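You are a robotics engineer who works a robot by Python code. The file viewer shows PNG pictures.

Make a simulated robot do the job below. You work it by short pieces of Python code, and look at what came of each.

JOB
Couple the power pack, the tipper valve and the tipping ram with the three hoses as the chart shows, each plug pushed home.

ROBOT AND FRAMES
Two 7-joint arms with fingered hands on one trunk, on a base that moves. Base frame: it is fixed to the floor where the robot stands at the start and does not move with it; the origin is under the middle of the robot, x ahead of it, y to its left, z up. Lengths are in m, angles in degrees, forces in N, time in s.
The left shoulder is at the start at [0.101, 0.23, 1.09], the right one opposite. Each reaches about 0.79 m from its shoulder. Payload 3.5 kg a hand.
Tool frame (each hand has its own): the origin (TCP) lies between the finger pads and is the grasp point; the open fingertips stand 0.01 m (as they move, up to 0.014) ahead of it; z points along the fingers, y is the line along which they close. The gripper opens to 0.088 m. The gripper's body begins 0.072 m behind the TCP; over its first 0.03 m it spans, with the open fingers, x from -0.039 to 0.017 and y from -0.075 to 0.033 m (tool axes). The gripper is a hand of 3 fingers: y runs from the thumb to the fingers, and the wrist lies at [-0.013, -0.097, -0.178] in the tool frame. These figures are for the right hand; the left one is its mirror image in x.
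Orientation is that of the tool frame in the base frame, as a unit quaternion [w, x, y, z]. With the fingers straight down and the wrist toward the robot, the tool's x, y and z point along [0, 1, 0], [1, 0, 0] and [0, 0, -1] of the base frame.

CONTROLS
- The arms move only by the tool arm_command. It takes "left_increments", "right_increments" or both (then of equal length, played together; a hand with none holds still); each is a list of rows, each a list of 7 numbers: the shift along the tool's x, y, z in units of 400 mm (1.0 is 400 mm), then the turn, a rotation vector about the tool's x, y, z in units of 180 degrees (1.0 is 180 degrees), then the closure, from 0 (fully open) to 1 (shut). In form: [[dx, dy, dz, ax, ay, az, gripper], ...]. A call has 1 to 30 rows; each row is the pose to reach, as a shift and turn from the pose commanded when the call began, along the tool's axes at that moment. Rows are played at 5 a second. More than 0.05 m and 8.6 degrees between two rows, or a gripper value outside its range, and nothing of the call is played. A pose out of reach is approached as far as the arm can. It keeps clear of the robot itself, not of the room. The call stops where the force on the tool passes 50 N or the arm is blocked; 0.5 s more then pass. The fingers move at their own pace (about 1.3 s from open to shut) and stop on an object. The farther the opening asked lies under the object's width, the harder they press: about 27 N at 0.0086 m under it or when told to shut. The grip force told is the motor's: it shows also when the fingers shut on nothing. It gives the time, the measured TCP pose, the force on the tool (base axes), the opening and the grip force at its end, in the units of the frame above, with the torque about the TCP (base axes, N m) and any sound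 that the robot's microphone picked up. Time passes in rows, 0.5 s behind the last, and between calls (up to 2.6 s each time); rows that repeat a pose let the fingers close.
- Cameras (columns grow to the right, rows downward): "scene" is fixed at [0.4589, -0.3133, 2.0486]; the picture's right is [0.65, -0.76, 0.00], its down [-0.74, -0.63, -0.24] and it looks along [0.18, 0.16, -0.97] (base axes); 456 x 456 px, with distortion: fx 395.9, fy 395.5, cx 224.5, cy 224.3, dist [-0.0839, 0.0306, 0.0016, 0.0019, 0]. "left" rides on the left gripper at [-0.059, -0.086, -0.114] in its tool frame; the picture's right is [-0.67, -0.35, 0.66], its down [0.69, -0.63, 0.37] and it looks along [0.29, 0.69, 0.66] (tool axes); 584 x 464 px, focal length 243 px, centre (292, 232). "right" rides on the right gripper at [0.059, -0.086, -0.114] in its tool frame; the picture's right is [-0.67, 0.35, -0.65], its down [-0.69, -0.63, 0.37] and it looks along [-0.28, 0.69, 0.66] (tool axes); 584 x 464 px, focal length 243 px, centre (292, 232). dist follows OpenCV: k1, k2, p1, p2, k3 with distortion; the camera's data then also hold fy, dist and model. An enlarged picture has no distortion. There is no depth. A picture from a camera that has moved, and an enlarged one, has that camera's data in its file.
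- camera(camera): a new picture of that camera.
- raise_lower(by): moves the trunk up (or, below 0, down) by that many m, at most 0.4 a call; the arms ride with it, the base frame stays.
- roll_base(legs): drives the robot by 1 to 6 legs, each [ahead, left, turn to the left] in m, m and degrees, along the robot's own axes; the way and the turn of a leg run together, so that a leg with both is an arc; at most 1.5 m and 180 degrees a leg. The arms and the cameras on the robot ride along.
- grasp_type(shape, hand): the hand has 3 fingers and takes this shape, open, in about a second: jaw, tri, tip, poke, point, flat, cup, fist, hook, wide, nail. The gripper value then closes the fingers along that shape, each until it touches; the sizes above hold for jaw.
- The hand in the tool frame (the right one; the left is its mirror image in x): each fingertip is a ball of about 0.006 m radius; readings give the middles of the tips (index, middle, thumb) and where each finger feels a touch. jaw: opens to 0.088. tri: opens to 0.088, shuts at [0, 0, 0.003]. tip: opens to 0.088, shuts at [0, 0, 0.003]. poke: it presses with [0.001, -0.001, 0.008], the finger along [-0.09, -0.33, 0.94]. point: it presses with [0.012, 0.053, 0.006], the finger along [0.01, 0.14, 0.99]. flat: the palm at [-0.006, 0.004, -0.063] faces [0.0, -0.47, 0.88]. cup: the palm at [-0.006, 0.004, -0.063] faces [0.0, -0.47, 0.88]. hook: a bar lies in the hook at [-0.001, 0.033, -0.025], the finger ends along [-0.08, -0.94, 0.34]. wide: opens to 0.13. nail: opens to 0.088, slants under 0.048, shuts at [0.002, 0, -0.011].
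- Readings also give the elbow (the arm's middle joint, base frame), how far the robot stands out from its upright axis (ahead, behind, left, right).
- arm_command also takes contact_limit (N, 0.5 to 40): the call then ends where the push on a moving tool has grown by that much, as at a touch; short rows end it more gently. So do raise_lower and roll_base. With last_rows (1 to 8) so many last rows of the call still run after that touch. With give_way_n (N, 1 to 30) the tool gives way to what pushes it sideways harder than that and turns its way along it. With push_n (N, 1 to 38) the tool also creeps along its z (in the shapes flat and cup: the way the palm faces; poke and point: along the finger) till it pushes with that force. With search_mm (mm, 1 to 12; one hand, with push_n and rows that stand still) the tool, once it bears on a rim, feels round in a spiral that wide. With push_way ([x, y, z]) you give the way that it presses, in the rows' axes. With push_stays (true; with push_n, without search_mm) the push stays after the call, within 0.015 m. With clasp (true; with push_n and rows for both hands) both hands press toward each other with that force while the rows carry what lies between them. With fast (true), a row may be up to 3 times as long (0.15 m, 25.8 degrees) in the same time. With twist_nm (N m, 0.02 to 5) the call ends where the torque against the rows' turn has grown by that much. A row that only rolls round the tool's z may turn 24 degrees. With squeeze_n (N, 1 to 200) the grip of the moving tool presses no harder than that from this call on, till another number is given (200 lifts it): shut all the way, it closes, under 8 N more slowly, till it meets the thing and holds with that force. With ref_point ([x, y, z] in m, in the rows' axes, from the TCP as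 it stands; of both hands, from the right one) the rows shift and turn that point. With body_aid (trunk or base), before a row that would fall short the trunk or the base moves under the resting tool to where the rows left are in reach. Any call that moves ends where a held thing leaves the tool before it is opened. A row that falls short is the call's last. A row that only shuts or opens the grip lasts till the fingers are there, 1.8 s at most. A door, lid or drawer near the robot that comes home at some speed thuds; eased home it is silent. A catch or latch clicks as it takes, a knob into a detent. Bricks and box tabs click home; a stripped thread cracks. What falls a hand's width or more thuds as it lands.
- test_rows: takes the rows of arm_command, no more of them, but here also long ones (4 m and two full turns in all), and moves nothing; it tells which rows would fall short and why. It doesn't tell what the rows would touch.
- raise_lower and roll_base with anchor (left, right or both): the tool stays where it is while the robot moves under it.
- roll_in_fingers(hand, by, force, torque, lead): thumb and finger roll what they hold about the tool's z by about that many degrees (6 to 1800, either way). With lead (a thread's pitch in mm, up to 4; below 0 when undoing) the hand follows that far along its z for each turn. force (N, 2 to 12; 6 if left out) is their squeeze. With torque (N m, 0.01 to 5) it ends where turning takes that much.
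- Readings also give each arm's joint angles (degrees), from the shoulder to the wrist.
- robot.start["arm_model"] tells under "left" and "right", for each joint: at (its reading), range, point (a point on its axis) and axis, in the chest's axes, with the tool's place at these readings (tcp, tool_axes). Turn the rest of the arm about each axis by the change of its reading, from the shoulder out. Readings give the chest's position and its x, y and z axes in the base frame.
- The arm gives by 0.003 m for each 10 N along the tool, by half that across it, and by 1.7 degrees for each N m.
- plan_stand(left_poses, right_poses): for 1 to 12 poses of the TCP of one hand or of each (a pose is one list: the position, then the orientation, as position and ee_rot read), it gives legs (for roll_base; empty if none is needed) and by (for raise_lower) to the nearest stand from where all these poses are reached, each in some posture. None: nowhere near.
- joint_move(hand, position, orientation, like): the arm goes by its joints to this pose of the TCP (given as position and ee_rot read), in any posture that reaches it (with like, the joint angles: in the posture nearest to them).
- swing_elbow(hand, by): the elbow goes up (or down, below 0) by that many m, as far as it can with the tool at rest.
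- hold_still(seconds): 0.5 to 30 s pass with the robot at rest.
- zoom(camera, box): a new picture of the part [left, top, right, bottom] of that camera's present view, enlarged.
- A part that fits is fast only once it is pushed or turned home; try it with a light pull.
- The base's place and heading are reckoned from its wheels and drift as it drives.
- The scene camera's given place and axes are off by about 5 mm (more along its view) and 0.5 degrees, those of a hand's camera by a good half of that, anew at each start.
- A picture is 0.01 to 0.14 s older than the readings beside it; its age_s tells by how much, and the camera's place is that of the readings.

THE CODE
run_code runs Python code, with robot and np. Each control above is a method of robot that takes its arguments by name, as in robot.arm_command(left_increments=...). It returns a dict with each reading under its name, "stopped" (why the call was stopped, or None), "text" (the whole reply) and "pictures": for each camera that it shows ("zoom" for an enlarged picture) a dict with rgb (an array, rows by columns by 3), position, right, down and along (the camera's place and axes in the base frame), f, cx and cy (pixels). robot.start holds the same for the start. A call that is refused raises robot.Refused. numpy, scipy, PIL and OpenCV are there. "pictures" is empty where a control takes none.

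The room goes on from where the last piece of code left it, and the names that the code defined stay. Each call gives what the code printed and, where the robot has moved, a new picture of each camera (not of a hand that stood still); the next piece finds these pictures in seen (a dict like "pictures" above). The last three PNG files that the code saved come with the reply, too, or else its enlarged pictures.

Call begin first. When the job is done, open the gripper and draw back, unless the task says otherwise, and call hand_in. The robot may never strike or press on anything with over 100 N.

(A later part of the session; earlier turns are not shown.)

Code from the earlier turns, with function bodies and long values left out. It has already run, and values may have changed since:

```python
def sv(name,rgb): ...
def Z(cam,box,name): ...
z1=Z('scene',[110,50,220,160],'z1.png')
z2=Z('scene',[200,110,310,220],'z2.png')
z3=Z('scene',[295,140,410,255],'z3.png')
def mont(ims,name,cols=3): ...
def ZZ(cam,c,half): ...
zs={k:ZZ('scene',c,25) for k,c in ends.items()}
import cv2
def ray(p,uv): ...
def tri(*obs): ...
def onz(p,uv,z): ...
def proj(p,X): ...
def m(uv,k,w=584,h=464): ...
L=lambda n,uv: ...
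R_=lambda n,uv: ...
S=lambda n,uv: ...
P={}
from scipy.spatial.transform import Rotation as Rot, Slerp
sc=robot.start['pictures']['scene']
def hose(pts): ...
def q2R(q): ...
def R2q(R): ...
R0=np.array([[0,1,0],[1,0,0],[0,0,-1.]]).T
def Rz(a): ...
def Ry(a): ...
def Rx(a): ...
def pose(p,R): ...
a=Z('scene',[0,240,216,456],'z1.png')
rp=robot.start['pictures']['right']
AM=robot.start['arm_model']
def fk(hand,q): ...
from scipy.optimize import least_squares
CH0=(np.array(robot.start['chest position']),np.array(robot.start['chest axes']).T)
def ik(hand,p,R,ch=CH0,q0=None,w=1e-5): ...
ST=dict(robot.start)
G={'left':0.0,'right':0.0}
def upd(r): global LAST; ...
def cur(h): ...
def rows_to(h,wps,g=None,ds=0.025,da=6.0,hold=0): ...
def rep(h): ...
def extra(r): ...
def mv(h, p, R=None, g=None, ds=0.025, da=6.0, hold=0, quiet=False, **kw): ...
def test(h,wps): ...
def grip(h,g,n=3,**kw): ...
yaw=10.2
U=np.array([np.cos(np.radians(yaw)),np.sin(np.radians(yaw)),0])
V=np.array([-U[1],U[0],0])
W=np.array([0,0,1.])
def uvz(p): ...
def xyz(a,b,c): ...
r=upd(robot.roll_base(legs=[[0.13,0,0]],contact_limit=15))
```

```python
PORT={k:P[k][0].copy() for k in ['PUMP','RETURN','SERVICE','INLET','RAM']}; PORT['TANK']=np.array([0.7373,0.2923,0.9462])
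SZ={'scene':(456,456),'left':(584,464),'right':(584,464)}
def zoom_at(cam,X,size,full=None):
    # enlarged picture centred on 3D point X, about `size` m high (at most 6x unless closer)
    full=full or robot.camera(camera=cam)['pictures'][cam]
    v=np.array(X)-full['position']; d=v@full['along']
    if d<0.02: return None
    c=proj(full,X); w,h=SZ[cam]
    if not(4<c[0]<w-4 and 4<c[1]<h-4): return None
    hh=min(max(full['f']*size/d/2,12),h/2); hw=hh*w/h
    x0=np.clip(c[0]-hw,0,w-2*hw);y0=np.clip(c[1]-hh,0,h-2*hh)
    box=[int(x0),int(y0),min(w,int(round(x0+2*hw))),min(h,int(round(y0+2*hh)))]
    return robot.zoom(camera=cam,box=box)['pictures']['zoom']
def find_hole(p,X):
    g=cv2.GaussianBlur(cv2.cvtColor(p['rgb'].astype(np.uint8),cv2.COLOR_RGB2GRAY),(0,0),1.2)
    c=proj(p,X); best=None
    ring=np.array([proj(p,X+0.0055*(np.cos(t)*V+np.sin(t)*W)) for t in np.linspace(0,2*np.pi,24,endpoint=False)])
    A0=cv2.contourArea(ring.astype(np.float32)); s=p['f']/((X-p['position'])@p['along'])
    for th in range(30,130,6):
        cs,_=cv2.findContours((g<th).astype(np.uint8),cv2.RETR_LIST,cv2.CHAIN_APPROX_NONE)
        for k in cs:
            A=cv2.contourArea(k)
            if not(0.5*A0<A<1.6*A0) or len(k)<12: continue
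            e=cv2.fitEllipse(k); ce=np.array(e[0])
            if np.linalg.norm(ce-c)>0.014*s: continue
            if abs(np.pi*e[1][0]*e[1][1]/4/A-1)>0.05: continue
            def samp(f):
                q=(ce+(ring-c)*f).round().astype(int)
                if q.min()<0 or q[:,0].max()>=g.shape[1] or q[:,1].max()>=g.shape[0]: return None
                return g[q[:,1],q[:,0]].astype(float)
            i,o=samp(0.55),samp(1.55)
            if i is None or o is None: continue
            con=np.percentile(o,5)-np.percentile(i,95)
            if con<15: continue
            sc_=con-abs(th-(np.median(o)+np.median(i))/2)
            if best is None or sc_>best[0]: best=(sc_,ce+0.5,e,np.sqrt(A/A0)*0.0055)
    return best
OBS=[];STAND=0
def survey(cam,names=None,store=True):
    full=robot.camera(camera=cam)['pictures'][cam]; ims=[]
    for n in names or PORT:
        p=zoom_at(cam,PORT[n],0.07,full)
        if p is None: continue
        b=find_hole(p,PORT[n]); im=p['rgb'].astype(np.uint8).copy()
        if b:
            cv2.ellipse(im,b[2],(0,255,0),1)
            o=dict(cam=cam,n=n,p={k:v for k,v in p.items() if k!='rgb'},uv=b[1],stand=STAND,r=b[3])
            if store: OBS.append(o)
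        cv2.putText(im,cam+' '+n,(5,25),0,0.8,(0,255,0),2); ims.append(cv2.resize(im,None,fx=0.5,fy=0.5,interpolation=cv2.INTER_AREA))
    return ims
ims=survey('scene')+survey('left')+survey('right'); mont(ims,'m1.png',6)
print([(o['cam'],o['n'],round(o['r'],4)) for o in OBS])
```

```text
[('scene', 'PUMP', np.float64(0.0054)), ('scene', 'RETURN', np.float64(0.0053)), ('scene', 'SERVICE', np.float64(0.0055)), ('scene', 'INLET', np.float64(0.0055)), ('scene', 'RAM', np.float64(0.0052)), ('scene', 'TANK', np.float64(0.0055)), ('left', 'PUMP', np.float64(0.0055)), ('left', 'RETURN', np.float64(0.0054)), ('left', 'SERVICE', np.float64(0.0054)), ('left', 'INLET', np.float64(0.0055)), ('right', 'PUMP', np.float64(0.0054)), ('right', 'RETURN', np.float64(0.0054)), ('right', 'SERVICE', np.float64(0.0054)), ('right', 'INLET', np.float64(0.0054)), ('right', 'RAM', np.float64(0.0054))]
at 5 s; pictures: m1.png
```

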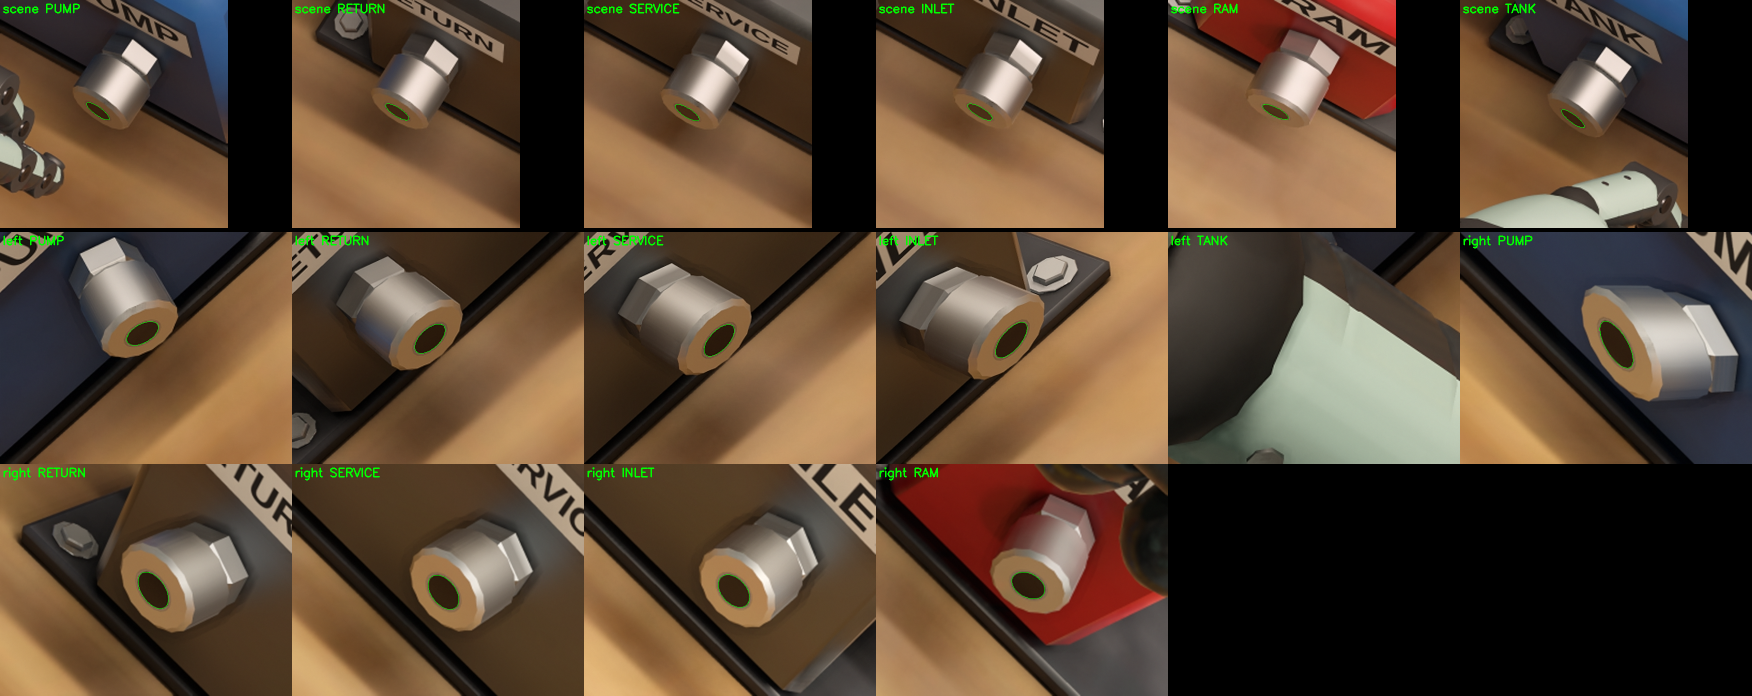

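```python
def ORI(h,psi,tilt=0): return Rz(psi)@Ry(-tilt)@Rz(-90 if h=='left' else 90)@R0
ims=[]
for h,pl in [('left',[((0.54,0.18,1.12),100,0),((0.58,0.14,1.07),65,10),((0.62,0.10,1.04),35,15),((0.62,0.06,1.02),10,15)]),
             ('right',[((0.54,-0.40,1.12),-80,0),((0.58,-0.38,1.07),-45,10),((0.62,-0.34,1.04),-15,15),((0.62,-0.30,1.02),10,15)])]:
    for p,psi,t in pl:
        r=mv(h,xyz(*p),ORI(h,psi,t),hold=2)
        if r['stopped']: break
        ims+=survey(h)
mont([cv2.resize(i,None,fx=0.6,fy=0.6) for i in ims],'m1.png',9);print(len(OBS))
```

```text
left t 8.9 p [0.5002, 0.273, 1.1232] F [0.0, 0.1, 0.0] T [-0.03, 0.04, -0.03] w 0.088 gf 0.0 q [128.8, 107.0, -71.2, 128.8, 135.1, -105.9, 86.3] stop None
   err mm [0.6 0.2 3.2] deg [-0.   0.2 -0.2]
   > left_mean force: [-0.07, 0.21, -0.12]
   > right_mean force: [-0.14, -0.16, -0.02]
   > left joints allow a turn about the tool's z of: [60.0, -60.0]
left t 10.9 p [0.544, 0.243, 1.0691] F [-0.4, -0.6, -0.3] T [0.0, 0.02, 0.01] w 0.088 gf 0.0 q [117.3, 102.7, -72.3, 129.4, 123.1, -80.2, 42.9] stop None
   err mm [-2.   2.5 -0.9] deg [-0.  -0.1 -0. ]
   > left_mean force: [0.02, 0.24, -0.18]
   > right_mean force: [-0.12, -0.19, 0.25]
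   > left joints allow a turn about the tool's z of: [60.0, -100.0]
left t 12.8 p [0.5948, 0.2069, 1.0394] F [-0.6, 0.0, 0.5] T [0.0, 0.02, -0.03] w 0.088 gf 0.0 q [108.9, 93.2, -72.7, 121.1, 125.3, -65.7, 3.5] stop None
   err mm [ 2.3 -1.3 -0.6] deg [-0.  -0.1  0.1]
   > left_mean force: [0.31, 0.0, 0.16]
   > right_mean force: [-0.06, -0.05, 0.08]
   > left joints allow a turn about the tool's z of: [60.0, -110.0]
left t 14.4 p [0.5985, 0.1686, 1.0201] F [0.5, 0.1, -0.5] T [0.02, -0.02, 0.01] w 0.088 gf 0.0 q [102.4, 85.7, -68.7, 115.2, 139.4, -67.4, -24.9] stop None
   err mm [-1.1 -0.2  0.1] deg [ 0.3 -0.2  0.2]
   > left_mean force: [-0.05, -0.16, -0.18]
   > right_mean force: [-0.47, 0.09, 0.18]
   > left joints allow a turn about the tool's z of: [40.0, -130.0]
right t 16.9 p [0.6011, -0.2994, 1.12] F [-0.5, 0.4, 0.6] T [0.0, 0.02, -0.03] w 0.0877 gf 0.0 q [42.8, 122.0, 8.6, 123.8, 136.8, -88.6, 72.6] stop None
   err mm [-1.2 -1.3  0. ] deg [ 0.2 -0.1  0.1]
   > left_mean force: [-0.09, -0.04, -0.11]
   > right_mean force: [0.11, 0.01, -0.25]
   > right joints allow a turn about the tool's z of: [80.0, -60.0]
right t 18.8 p [0.6382, -0.2708, 1.0689] F [-0.9, 0.6, -0.6] T [0.0, -0.02, 0.01] w 0.0877 gf 0.0 q [16.0, 122.6, 22.1, 121.5, 131.3, -64.7, 26.2] stop None
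   err mm [ 0.1  0.5 -1.1] deg [-0.  -0.2  0. ]
   > left_mean force: [0.11, 0.1, -0.1]
   > right_mean force: [-0.36, 0.23, 0.11]
   > right joints allow a turn about the tool's z of: [100.0, -40.0]
right t 20.6 p [0.6709, -0.225, 1.0411] F [-0.4, 0.1, -0.2] T [0.01, -0.04, 0.03] w 0.0877 gf 0.0 q [-12.2, 130.4, 38.5, 111.2, 147.5, -49.9, -23.2] stop None
   err mm [ 0.5 -0.2  1.1] deg [ 0.1  0.2 -0.4]
   > left_mean force: [-0.28, -0.15, -0.37]
   > right_mean force: [0.23, 0.45, -0.1]
   > right joints allow a turn about the tool's z of: [40.0, -40.0]
right t 22.2 p [0.6624, -0.1857, 1.021] F [0.1, 0.3, -1.0] T [-0.02, 0.04, 0.0] w 0.0877 gf 0.0 q [-39.4, 132.7, 64.8, 104.1, 159.9, -60.1, -48.3] stop None
   err mm [-0.9 -0.2  1. ] deg [-0.3  0.2  0.1]
   > left_mean force: [0.26, -0.23, 0.23]
   > right_mean force: [-0.03, -0.12, -0.28]
   > right joints allow a turn about the tool's z of: [40.0, -30.0]
43
at 22 s; pictures: scene, right, left, m1.png
```

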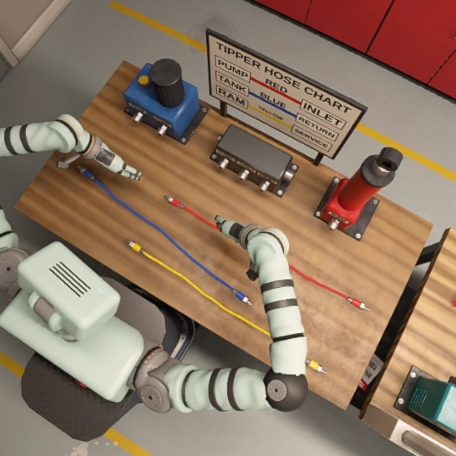

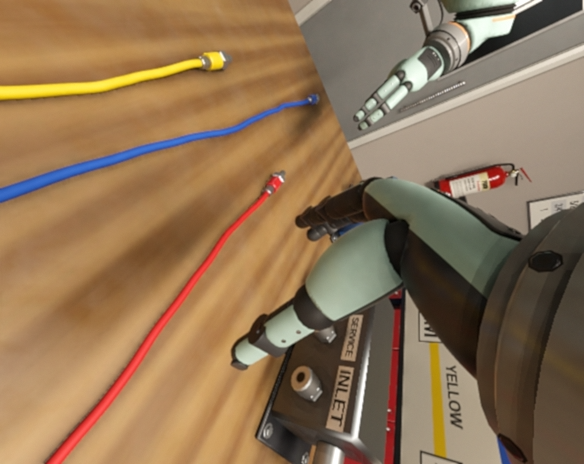

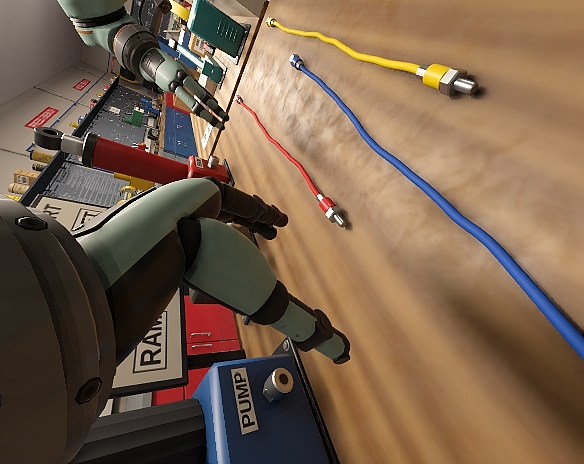

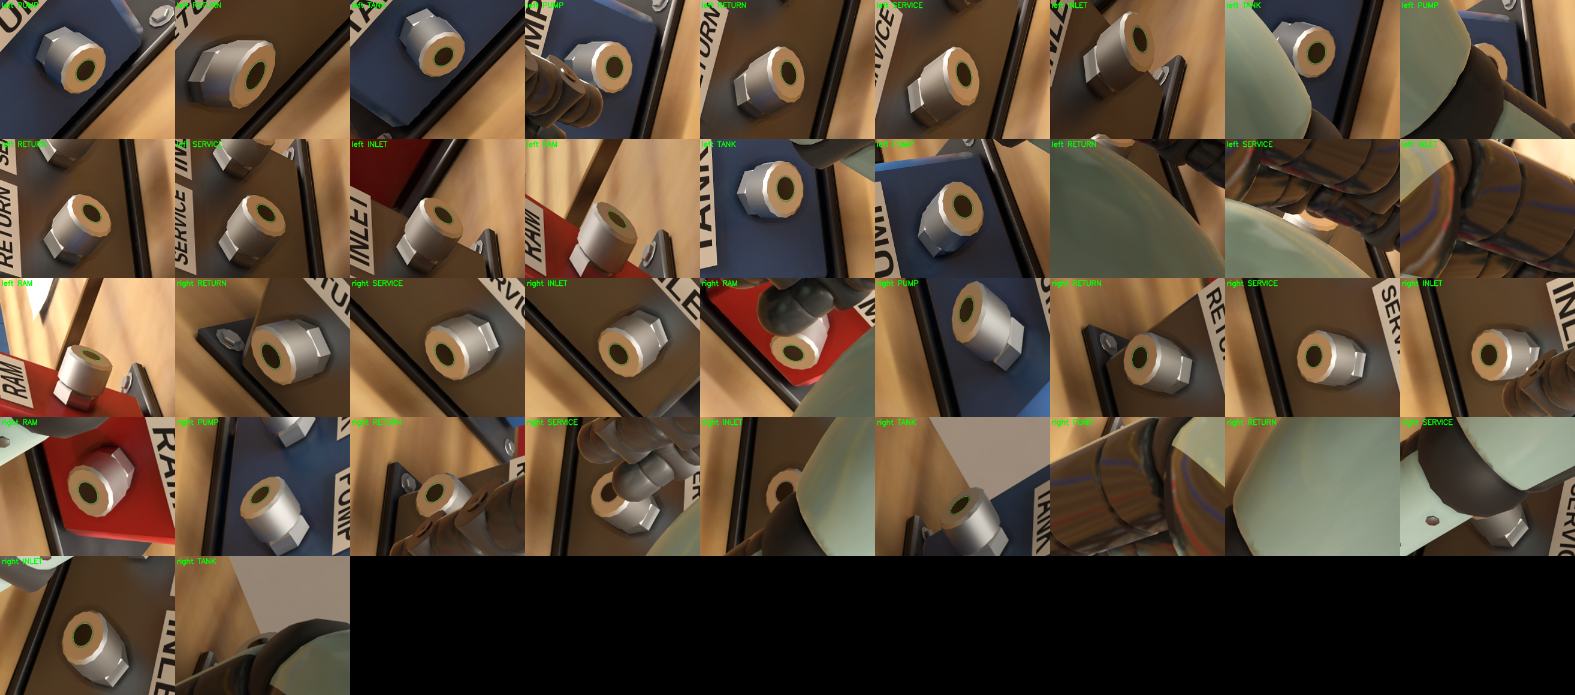

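```python
CAL={c:np.zeros(6) for c in SZ}
def corr(cam,p,cal=None):
    c=(cal or CAL)[cam]; M=np.array([p['right'],p['down'],p['along']]).T
    u_,_,v_=np.linalg.svd(M); M=u_@v_
    q=dict(p); q['position']=np.array(p['position'])+M@c[:3]; M2=M@Rot.from_rotvec(c[3:]).as_matrix()
    q['right'],q['down'],q['along']=M2.T; return q
names=list(PORT)
def BA(obs):
    def f(x):
        cal={c:x[6*i:6*i+6] for i,c in enumerate(SZ)}; X=x[18:].reshape(-1,3); r=[]
        for o in obs:
            p=corr(o['cam'],o['p'],cal); Xi=X[names.index(o['n'])]; oo,d=ray(p,o['uv']); e=np.cross(Xi-oo,d)
            r+=list(e/(0.0004+0.001*np.linalg.norm(Xi-oo)*(o['cam']!='scene')))
        for c in SZ: s=(2 if c=='scene' else 1); r+=list(cal[c][:3]/(0.003*s))+list(cal[c][3:]/(0.005*s))
        return np.array(r)
    s=least_squares(f,np.r_[np.zeros(18),np.array([PORT[n] for n in names]).ravel()],loss='soft_l1',x_scale=0.001)
    cov=np.linalg.inv(s.jac.T@s.jac); sd=np.sqrt(np.diag(cov))
    for i,c in enumerate(SZ): CAL[c]=s.x[6*i:6*i+6]; print(c,CAL[c][:3]*1000,np.degrees(CAL[c][3:]),sd[6*i:6*i+3]*1000)
    for i,n in enumerate(names): PORT[n]=s.x[18+3*i:21+3*i]; print(n,PORT[n],uvz(PORT[n]),sd[18+3*i:21+3*i]*1000)
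    res=[]
    for o in obs:
        oo,d=ray(corr(o['cam'],o['p']),o['uv']); res.append(np.linalg.norm(np.cross(PORT[o['n']]-oo,d))*1000)
    print(np.round(res,1))
BA(OBS)
for a_,b_ in [('TANK','PUMP'),('RETURN','INLET'),('TANK','RAM')]:
    d=PORT[a_]-PORT[b_]; print(a_,b_,np.degrees(np.arctan2(-d[0],d[1])),np.linalg.norm(d))
```

```text
scene [-0.271  -0.8206 -1.7605] [-0.0525  0.4559 -0.1576] [5.1829 5.2245 3.2477]
left [ 0.6373  2.1861 -1.3893] [-0.1153  0.0731 -0.1869] [1.6937 1.6137 1.5612]
right [-1.534   2.8766  0.6711] [0.327  0.1609 0.0584] [1.7601 1.716  1.5268]
PUMP [0.7582 0.1994 0.9421] [0.7816 0.062  0.9421] [0.995  0.6952 1.9065]
RETURN [ 0.7978 -0.0167  0.9416] [ 0.7822 -0.1577  0.9416] [0.6753 0.7818 1.8334]
SERVICE [ 0.8106 -0.0856  0.9412] [ 0.7827 -0.2278  0.9412] [0.7453 0.7775 1.8902]
INLET [ 0.8234 -0.1546  0.9408] [ 0.783  -0.298   0.9408] [0.8454 0.7792 1.8925]
RAM [ 0.8652 -0.382   0.9401] [ 0.7839 -0.5292  0.9401] [1.5283 1.0349 2.1331]
TANK [0.7418 0.2874 0.9424] [0.781  0.1515 0.9424] [1.3456 0.7473 2.0545]
[0.1 0.1 0.  0.  0.1 0.1 0.4 0.5 0.4 0.4 1.  0.8 0.9 1.  0.9 0.2 0.2 0.5 0.7 0.5 0.6 0.7 0.5 0.5 0.4 0.4 0.8 0.5 1.1 1.  0.6 0.5 0.5 0.9 1.1 0.4 0.2 0.2 0.3
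 0.6 1.3 0.2 0.3]
TANK PUMP 10.557939573677547 0.08950964856911926
RETURN INLET 10.509048727361822 0.14024871959975493
TANK RAM 10.440055652712864 0.6806640429702486
at 22 s; pictures: none, as the robot has not moved
```

```python
yaw=10.5
U=np.array([np.cos(np.radians(yaw)),np.sin(np.radians(yaw)),0]);V=np.array([-U[1],U[0],0])
def view(cam,X,size=0.1):
    p=zoom_at(cam,X,size)
    return None if p is None else corr(cam,p)
mv('right',xyz(0.52,-0.36,1.06),ORI('right',-50,0),hold=1)
mv('left',[0.632,0.032,0.985],ORI('left',102,15),g=0.45,hold=2)
Xc=np.array([0.632,0.035,0.895])
vs={c:view(c,Xc,0.1) for c in SZ}
def show(vs,name='m1.png',cols=3):
    ims=[]
    for p in vs.values():
        im=np.zeros((464,584,3),np.uint8)
        if p is not None: im[:p['rgb'].shape[0],:p['rgb'].shape[1]]=p.get('draw',p['rgb'])
        ims.append(im)
    mont(ims,name,cols)
show(vs); print(ST['left_fingertips'])
```

```text
right t 25.0 p [0.5775, -0.2591, 1.06] F [0.8, 0.2, -0.3] T [-0.01, 0.01, 0.01] w 0.0877 gf 0.0 q [-10.3, 108.9, 57.8, 129.4, 132.8, -78.9, 47.1] stop None
   err mm [0.6 0.1 0. ] deg [ 0.2 -0.1  0.2]
   > right joints allow a turn about the tool's z of: [100.0, -40.0]
left t 28.8 p [0.6312, 0.0312, 0.9852] F [0.1, -0.1, 0.3] T [-0.03, -0.01, -0.01] w 0.0467 gf 0.0 q [138.1, 40.5, -101.2, 109.9, 113.9, -97.9, 123.1] stop None
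   err mm [-0.8 -0.8  0.2] deg [ 0.  -0.1 -0.3]
   > left_mean force: [-0.29, -0.11, -0.12]
   > right_mean force: [0.12, 0.27, -0.18]
   > left joints allow a turn about the tool's z of: [130.0, -60.0]
[[-0.0051, 0.0302, 0.0027], [0.0081, 0.0299, 0.0027], [0.0001, -0.0301, 0.0021]]
at 29 s; pictures: scene, right, left, m1.png
```

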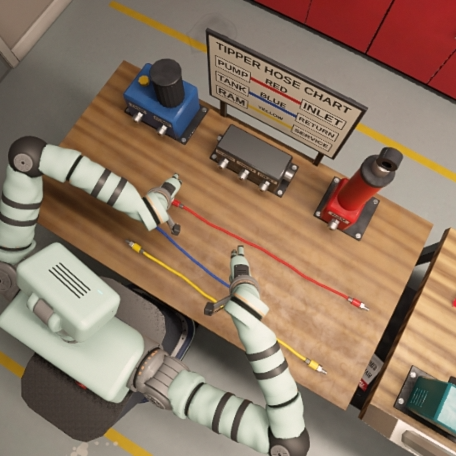

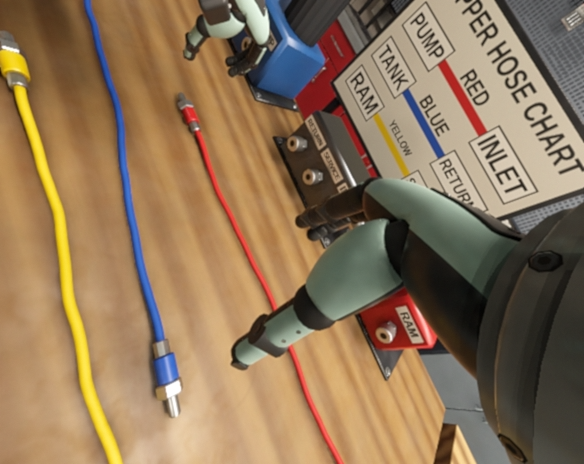

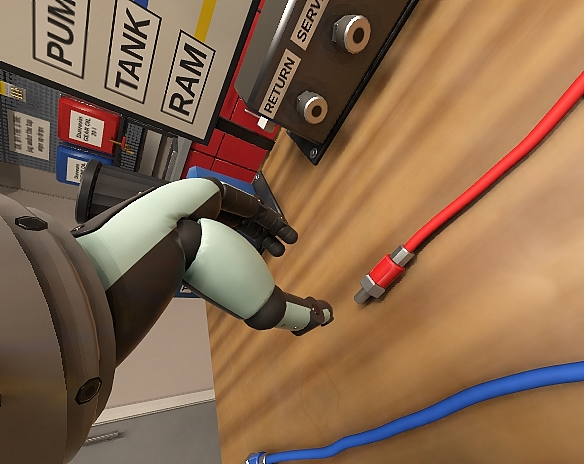

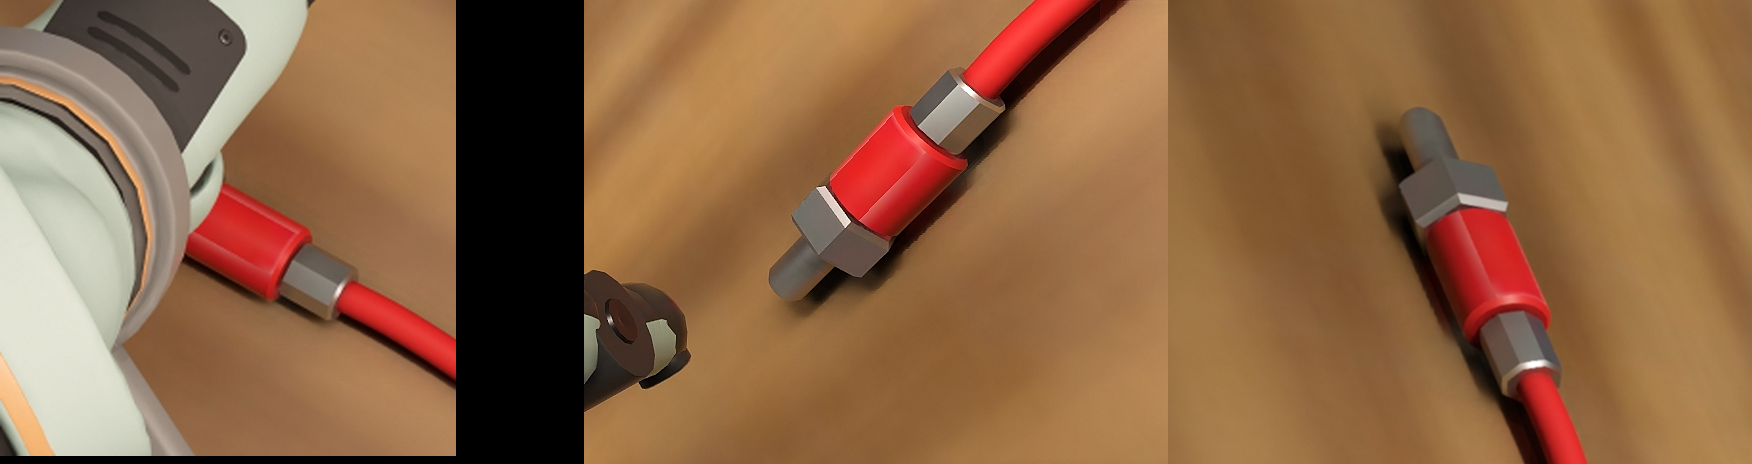

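```python
def C(vs,uv):
    k=int(uv[0]//584)+3*int(uv[1]//464); return (list(vs.values())[k],(uv[0]%584,uv[1]%464))
back,e=tri(C(vs,(344,293)),C(vs,(979,88)),C(vs,(1535,381)));print(back,e)
tip,e=tri(C(vs,(784,286)),C(vs,(1415,119)),(corr('scene',zs['rL']),(130,180)));print(tip,e,np.linalg.norm(tip-back))
PROF=[(0,0.0035),(0.002,0.005),(0.018,0.005),(0.018,0.0135),(0.028,0.0135),(0.028,0.011),(0.053,0.011),(0.053,0.0075),(0.068,0.0075)]
def overlay(vs,tip,d,col=(0,255,0),fresh=True):
    d=d/np.linalg.norm(d);a=np.cross(d,W);a/=np.linalg.norm(a);b=np.cross(d,a)
    for p in vs.values():
        if p is None: continue
        im=p['rgb'].astype(np.uint8).copy() if fresh or 'draw' not in p else p['draw']
        for s,r in PROF:
            pts=np.array([proj(p,tip-s*d+r*(np.cos(t)*a+np.sin(t)*b)) for t in np.linspace(0,2*np.pi,36)])
            cv2.polylines(im,[((pts-0.5)*16).astype(np.int32)],True,col,1,cv2.LINE_AA,4)
        p['draw']=im
d=(tip-back)/np.linalg.norm(tip-back);print(d,np.degrees(np.arctan2(d[1],d[0])))
overlay(vs,tip,d);show(vs)
```

```text
[ 0.6427 -0.0001  0.8928] [0.6935 0.8979 1.5229]
[0.6294 0.0657 0.8922] [1.9078 1.871  0.0639] 0.06715817448319594
[-0.1978  0.9802 -0.0087] 101.40620400776628
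at 29 s; pictures: m1.png
```

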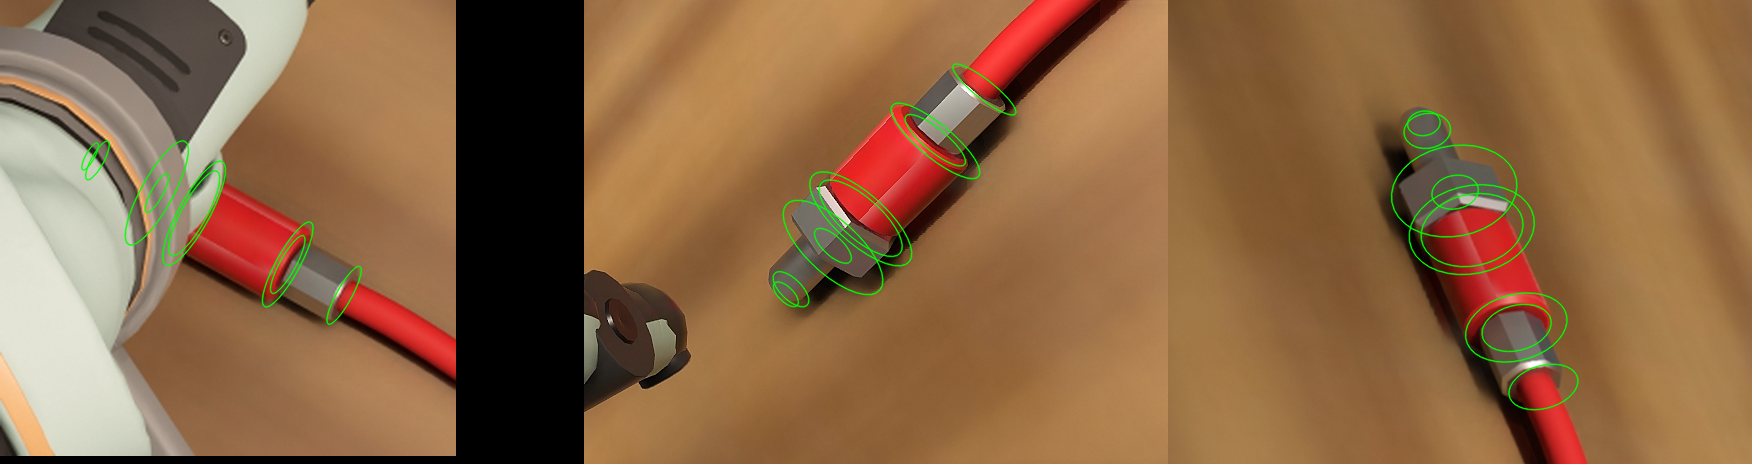

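```python
PROF=[(0,0.003),(0.002,0.0045),(0.018,0.0045),(0.018,0.0112),(0.028,0.0112),(0.028,0.0094),(0.053,0.0094),(0.053,0.0068),(0.067,0.0068)]
gp=tip-0.042*d; Rg=ORI('left',101.4,15)
mv('left',[gp[0],gp[1],0.92],Rg,hold=1)
mv('left',[gp[0],gp[1],0.890],Rg,ds=0.003,contact_limit=3)
vs={c:view(c,gp,0.1) for c in SZ};show(vs);print(gp)
```

```text
left t 30.3 p [0.6408, 0.0264, 0.9208] F [0.8, 0.9, -0.4] T [0.03, -0.01, 0.02] w 0.0467 gf 0.0 q [131.4, 35.8, -104.3, 109.1, 105.2, -94.2, 127.2] stop None
   err mm [3.  1.8 0.8] deg [-0.3  0.4  0.4]
   > left joints allow a turn about the tool's z of: [140.0, -50.0]
left t 33.4 p [0.6327, 0.0238, 0.8919] F [-1.1, -0.4, 1.0] T [-0.02, -0.03, -0.01] w 0.0471 gf 0.0 q [129.1, 33.4, -106.2, 110.4, 101.0, -93.3, 131.0] stop stopped in row 11 (left hand): the force on the tool changed by as much as was asked; the commanded pose now lies on the row's line, as far along as the tool got
   err mm [-5.1 -0.8  1.9] deg [ 0.  -0.2 -0.2]
   > left_touch: [[-0.0084, 0.0325, 0.0101], -, -]
   > left joints allow a turn about the tool's z of: [150.0, -50.0]
   > stopped in row 11 (left hand): the force on the tool changed by as much as was asked; the commanded pose now lies on the row's line, as far along as the tool got
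[0.6378 0.0246 0.8925]
at 33 s; pictures: scene, left, m1.png
```

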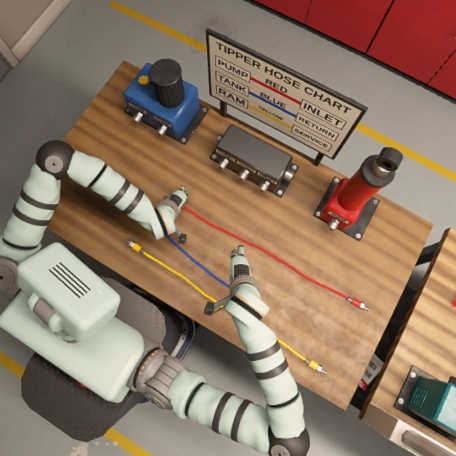

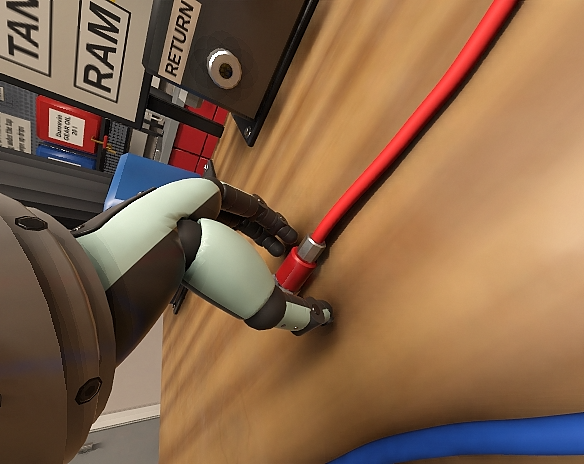

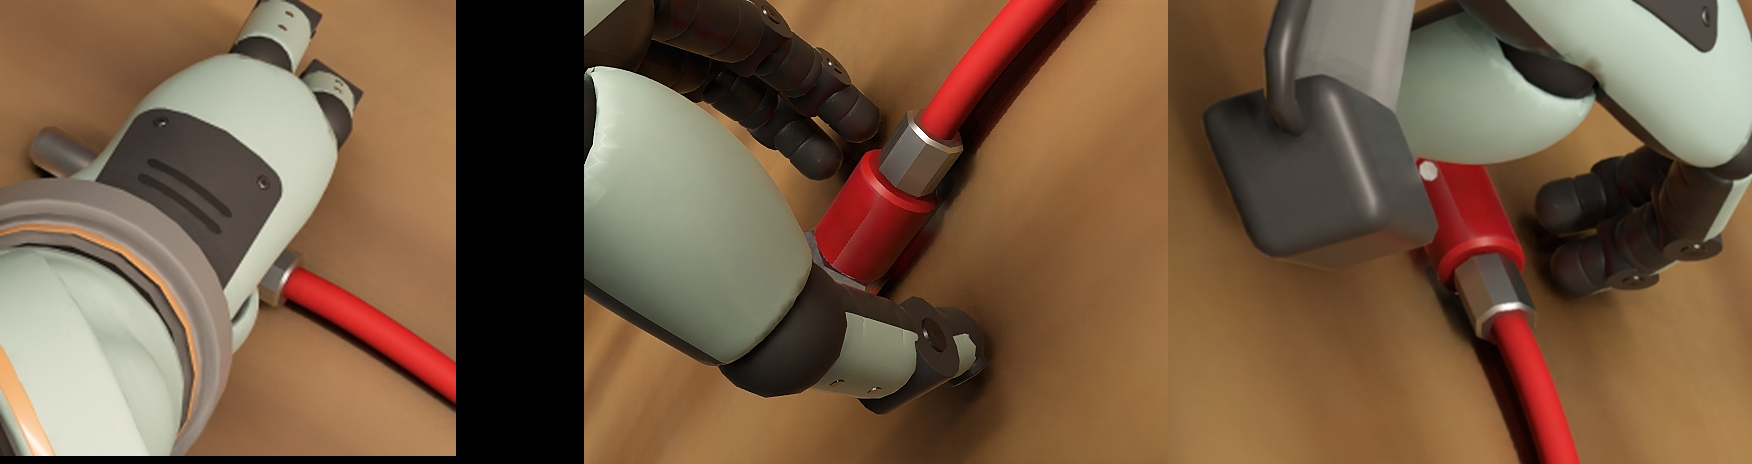

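```python
def fine(h,p,R,tol=0.0007,n=3):
    for i in range(n):
        r=mv(h,p,R,hold=2,quiet=True,ds=0.01)
        pe,Re=cur(h)
        if r['stopped'] or np.linalg.norm(pe-p)<tol: break
    rep(h);print('   err mm',((pe-p)*1000).round(1),'deg',np.degrees(Rot.from_matrix(Re@R.T).as_rotvec()).round(1),ST.get(h+'_touch') if h+'_touch' in r else '')
fine('left',np.array([gp[0],gp[1],0.8933]),Rg)
grip('left',0.72,2)
grip('left',1.0,4)
vs={c:view(c,gp,0.1) for c in SZ};show(vs)
```

```text
left t 35.4 p [0.6388, 0.0259, 0.8947] F [-0.3, 0.4, 0.0] T [0.02, 0.0, -0.01] w 0.0471 gf 0.0 q [129.2, 33.6, -106.0, 109.3, 101.8, -93.4, 130.1] stop None
   err mm [1.  1.3 1.4] deg [ 0.2 -0.1  0.4] 
left t 37.1 p [0.6388, 0.0259, 0.8947] F [-0.6, 0.4, -0.3] T [-0.02, 0.04, 0.0] w 0.0259 gf 0.0 q [129.2, 33.6, -106.0, 109.3, 101.8, -93.4, 130.1] stop None
   tips [[-0.0048, 0.0188, 0.003], [0.0081, 0.0178, 0.0031], [0.0002, -0.0205, 0.0013]]
   > left_mean force: [-0.05, 0.01, 0.15]
   > right_mean force: [0.18, -0.17, 0.18]
   > left joints allow a turn about the tool's z of: [150.0, -50.0]
left t 38.7 p [0.6388, 0.026, 0.8945] F [0.7, -1.4, 0.2] T [-0.01, -0.02, 0.01] w 0.0138 gf 27.2 q [129.2, 33.6, -106.0, 109.3, 101.8, -93.4, 130.1] stop None
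   tips [[-0.0027, 0.0123, 0.0025], [0.0089, 0.0128, 0.0025], [-0.0012, -0.0131, 0.0017]]
   > left_mean force: [0.03, 0.13, 0.29]
   > left_touch: [[-0.0024, 0.0102, 0.0029], [0.0083, 0.0083, 0.0029], [-0.0008, -0.0098, 0.0022]]
   > right_mean force: [-0.27, 0.0, 0.09]
   > left joints allow a turn about the tool's z of: [150.0, -50.0]
at 39 s; pictures: scene, left, m1.png
```

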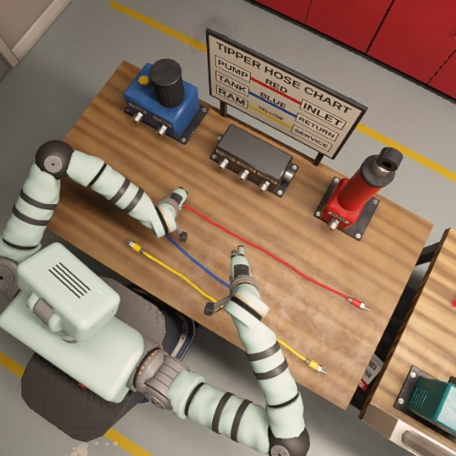

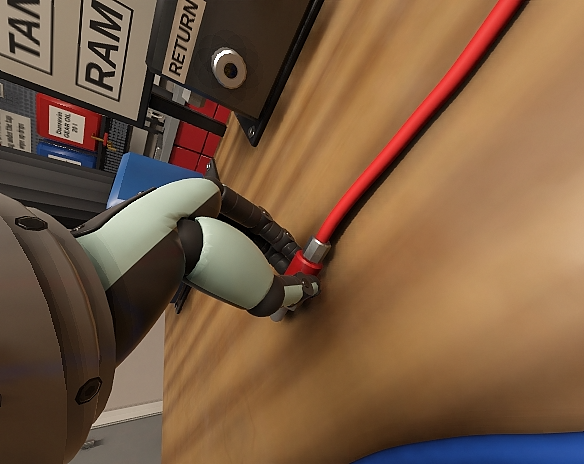

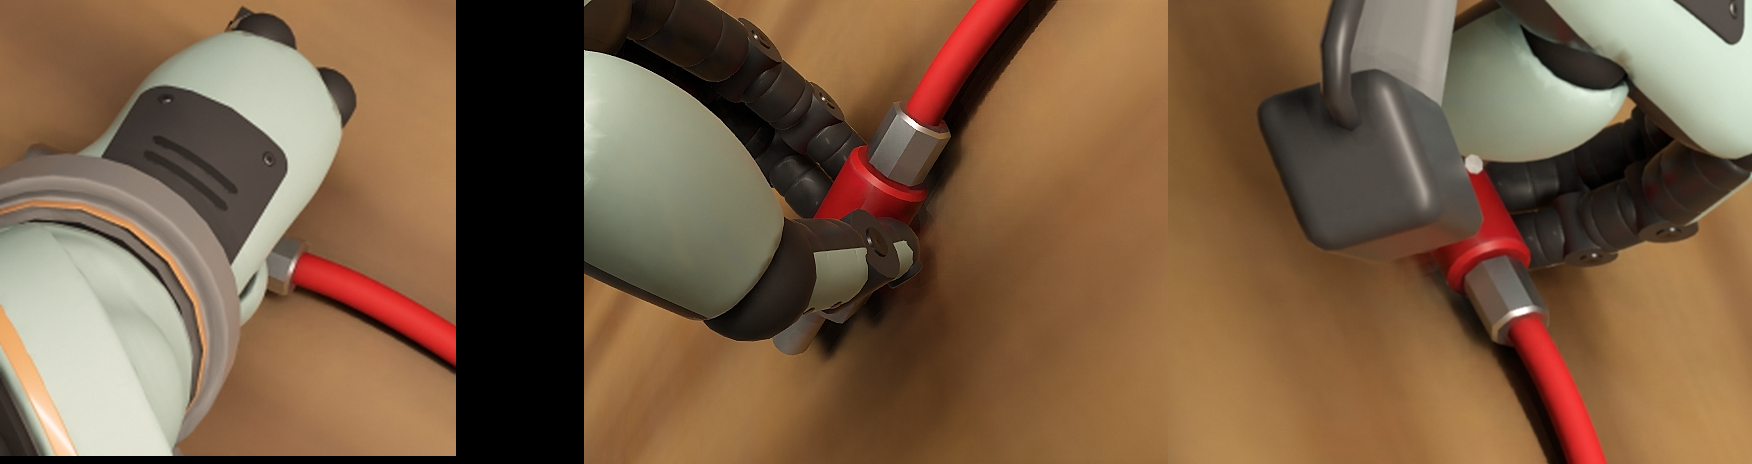

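```python
p,R=cur('left')
mv('left',p+[0,0,0.05],R,ds=0.008,hold=1)
mv('left',xyz(0.66,0.02,0.955),ORI('left',20,15),ds=0.012,da=4,hold=2)
p,R=cur('left')
vs={c:view(c,p+0.008*U,0.1) for c in SZ};show(vs);print(ST['left_fingertips'])
```

```text
left t 40.7 p [0.6405, 0.0248, 0.9464] F [0.4, 0.8, -0.5] T [-0.01, 0.01, 0.02] w 0.0138 gf 26.7 q [134.3, 36.7, -103.5, 108.5, 108.7, -95.3, 125.2] stop None
   err mm [ 1.7 -1.2  1.9] deg [0. 0. 0.]
   > left_touch: [[-0.0032, 0.0096, 0.0029], [0.0092, 0.0092, 0.0027], [0.0015, -0.0102, 0.0026]]
   > left joints allow a turn about the tool's z of: [140.0, -50.0]
left t 46.1 p [0.6426, 0.1415, 0.9521] F [0.6, 0.7, -1.1] T [-0.03, 0.01, 0.01] w 0.0098 gf 27.1 q [103.8, 76.7, -80.4, 113.5, 119.0, -52.6, -13.0] stop None
   err mm [-2.7  1.6 -2.9] deg [-0.4  0.3  0.2]
   > left_mean force: [0.06, -0.14, -0.63]
   > left_touch: [[-0.007, 0.0117, 0.0046], [0.0088, 0.0097, 0.0029], [0.0, -0.0085, 0.0019]]
   > right_mean force: [-0.14, -0.01, 0.05]
   > left joints allow a turn about the tool's z of: [80.0, -110.0]
[[-0.0087, 0.0125, 0.0041], [0.0104, 0.0132, 0.0041], [-0.0007, -0.0115, 0.0011]]
at 46 s; pictures: scene, left, m1.png
```

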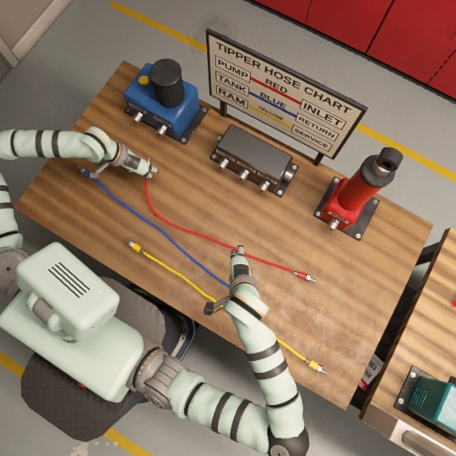

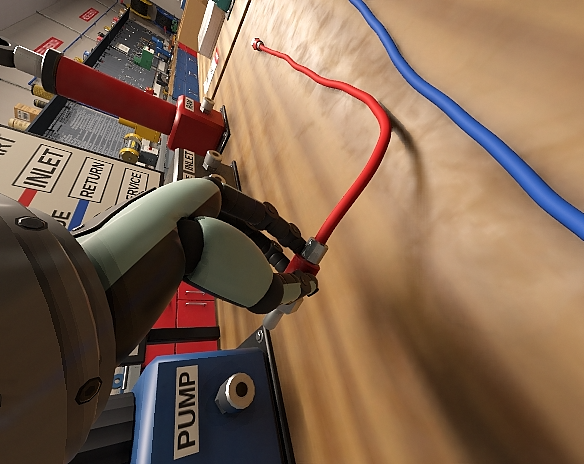

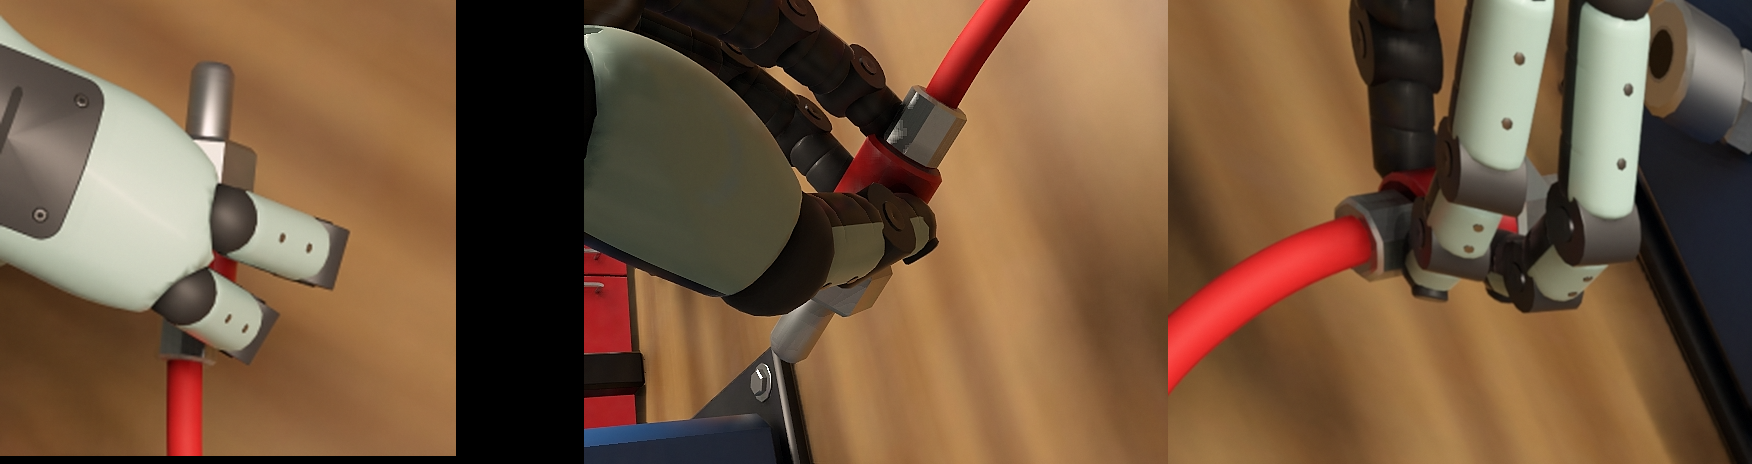

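```python
def plug(vs,tips,backs,h=None,draw=True):
    t,e1=tri(*[C(vs,x) for x in tips]);b,e2=tri(*[C(vs,x) for x in backs]);L_=np.linalg.norm(t-b);d=(t-b)/L_
    print('tip',t,uvz(t),e1,'back',b,e2,'len',round(L_,4),'yaw',np.degrees(np.arctan2(d[1],d[0])).round(1),'pitch',np.degrees(np.arcsin(d[2])).round(1))
    if h:
        p,R=cur(h);print(' in hand: tip',R.T@(t-p),'dir',R.T@d)
    if draw: overlay(vs,t,d);show(vs)
    return t,d
t,d=plug(vs,[(213,67),(787,350)],[(184,357),(941,101),(1355,235)],'left')
upd(robot.hold_still(seconds=2));print(ST['left_fingertips'],ST['left_touch'],ST['left_gripper_width'])
```

```text
tip [0.6807 0.1637 0.9585] [0.6992 0.0369 0.9585] [0.6115 0.6115] back [0.6271 0.1254 0.9469] [1.2059 0.624  0.8791] len 0.0669 yaw 35.5 pitch 10.0
 in hand: tip [ 0.0437 -0.0077  0.0047] dir [ 0.9631 -0.2601  0.0697]
[[-0.0073, 0.0114, 0.0043], [0.0115, 0.0108, 0.0027], [-0.0025, -0.0123, 0.0018]] [[-0.0073, 0.011, 0.0044], [0.0094, 0.0073, 0.0032], [-0.0018, -0.0072, 0.0017]] 0.0098
at 48 s; pictures: scene, m1.png
```

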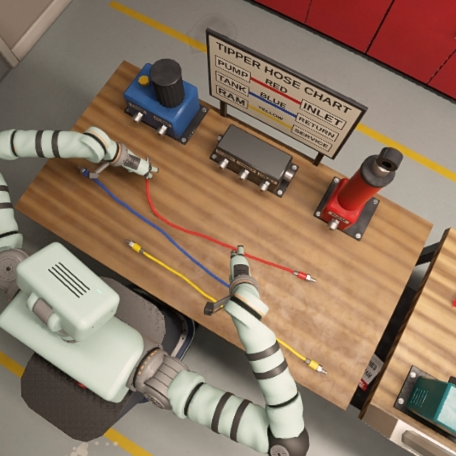

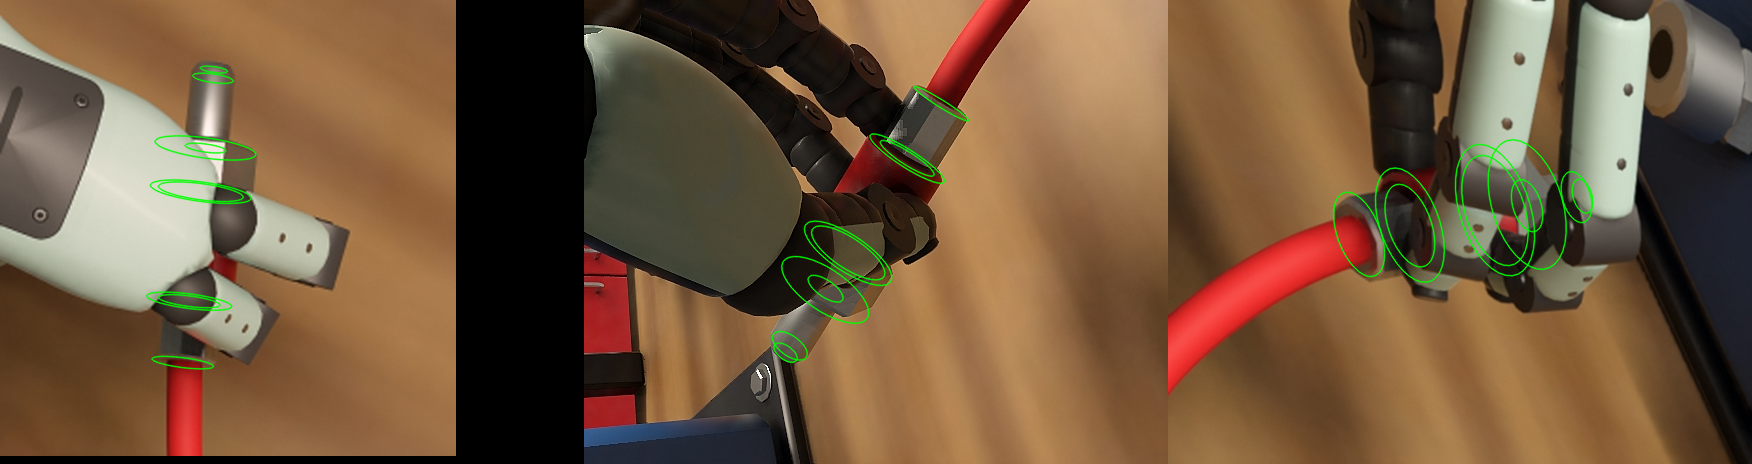

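```python
def onu(p,uv,uu):
    o,d=ray(p,uv); return o+d*(uu-o@U)/(d@U)
zc=corr('scene',z1)
c=onu(zc,(268,295),0.812);print('box top front right',uvz(c), uvz(onu(zc,(62,190),0.812)))
for uv in [(230,240),(205,222),(300,215),(265,243)]: print(uvz(onz(zc,uv,c[2])))
for z in (1.1,1.13,1.16): print(z,uvz(onz(zc,(232,97),z)),uvz(onz(zc,(200,148),z)))
zc=corr('scene',z3)
print('ram block',uvz(onu(zc,(225,335),0.812)),uvz(onu(zc,(100,298),0.812)))
zc=corr('scene',z2)
print('valve block',uvz(onu(zc,(322,288),0.812)),uvz(onu(zc,(70,160),0.812)))
p,R=cur('left')
vs={c:view(c,p+0.008*U,0.1) for c in SZ};overlay(vs,t,d);show(vs)
print(np.array([np.array(ST['chest axes']).T@x+ST['chest position'] for x in fk('left',ST['left_joint angles'])[2]]))
```

```text
box top front right [0.812  0.0103 1.0269] [0.812  0.1902 1.0159]
[0.8353 0.0572 1.0269]
[0.8384 0.0805 1.0269]
[0.8781 0.0243 1.0269]
[0.846  0.0341 1.0269]
1.1 [0.897  0.0825 1.1   ] [0.8524 0.0801 1.1   ]
1.13 [0.8811 0.0676 1.13  ] [0.838  0.0652 1.13  ]
1.16 [0.8653 0.0526 1.16  ] [0.8235 0.0503 1.16  ]
ram block [ 0.812  -0.5768  0.9773] [ 0.812  -0.4905  0.9202]
valve block [ 0.812  -0.3321  1.0086] [ 0.812  -0.1322  0.9943]
[[0.2004 0.1034 1.0606]
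 [0.2144 0.1668 1.0788]
 [0.2529 0.2456 1.1005]
 [0.3686 0.4168 1.1512]
 [0.45   0.3662 1.1493]
 [0.5771 0.2201 1.1316]
 [0.599  0.1926 1.0893]]
at 48 s; pictures: m1.png
```

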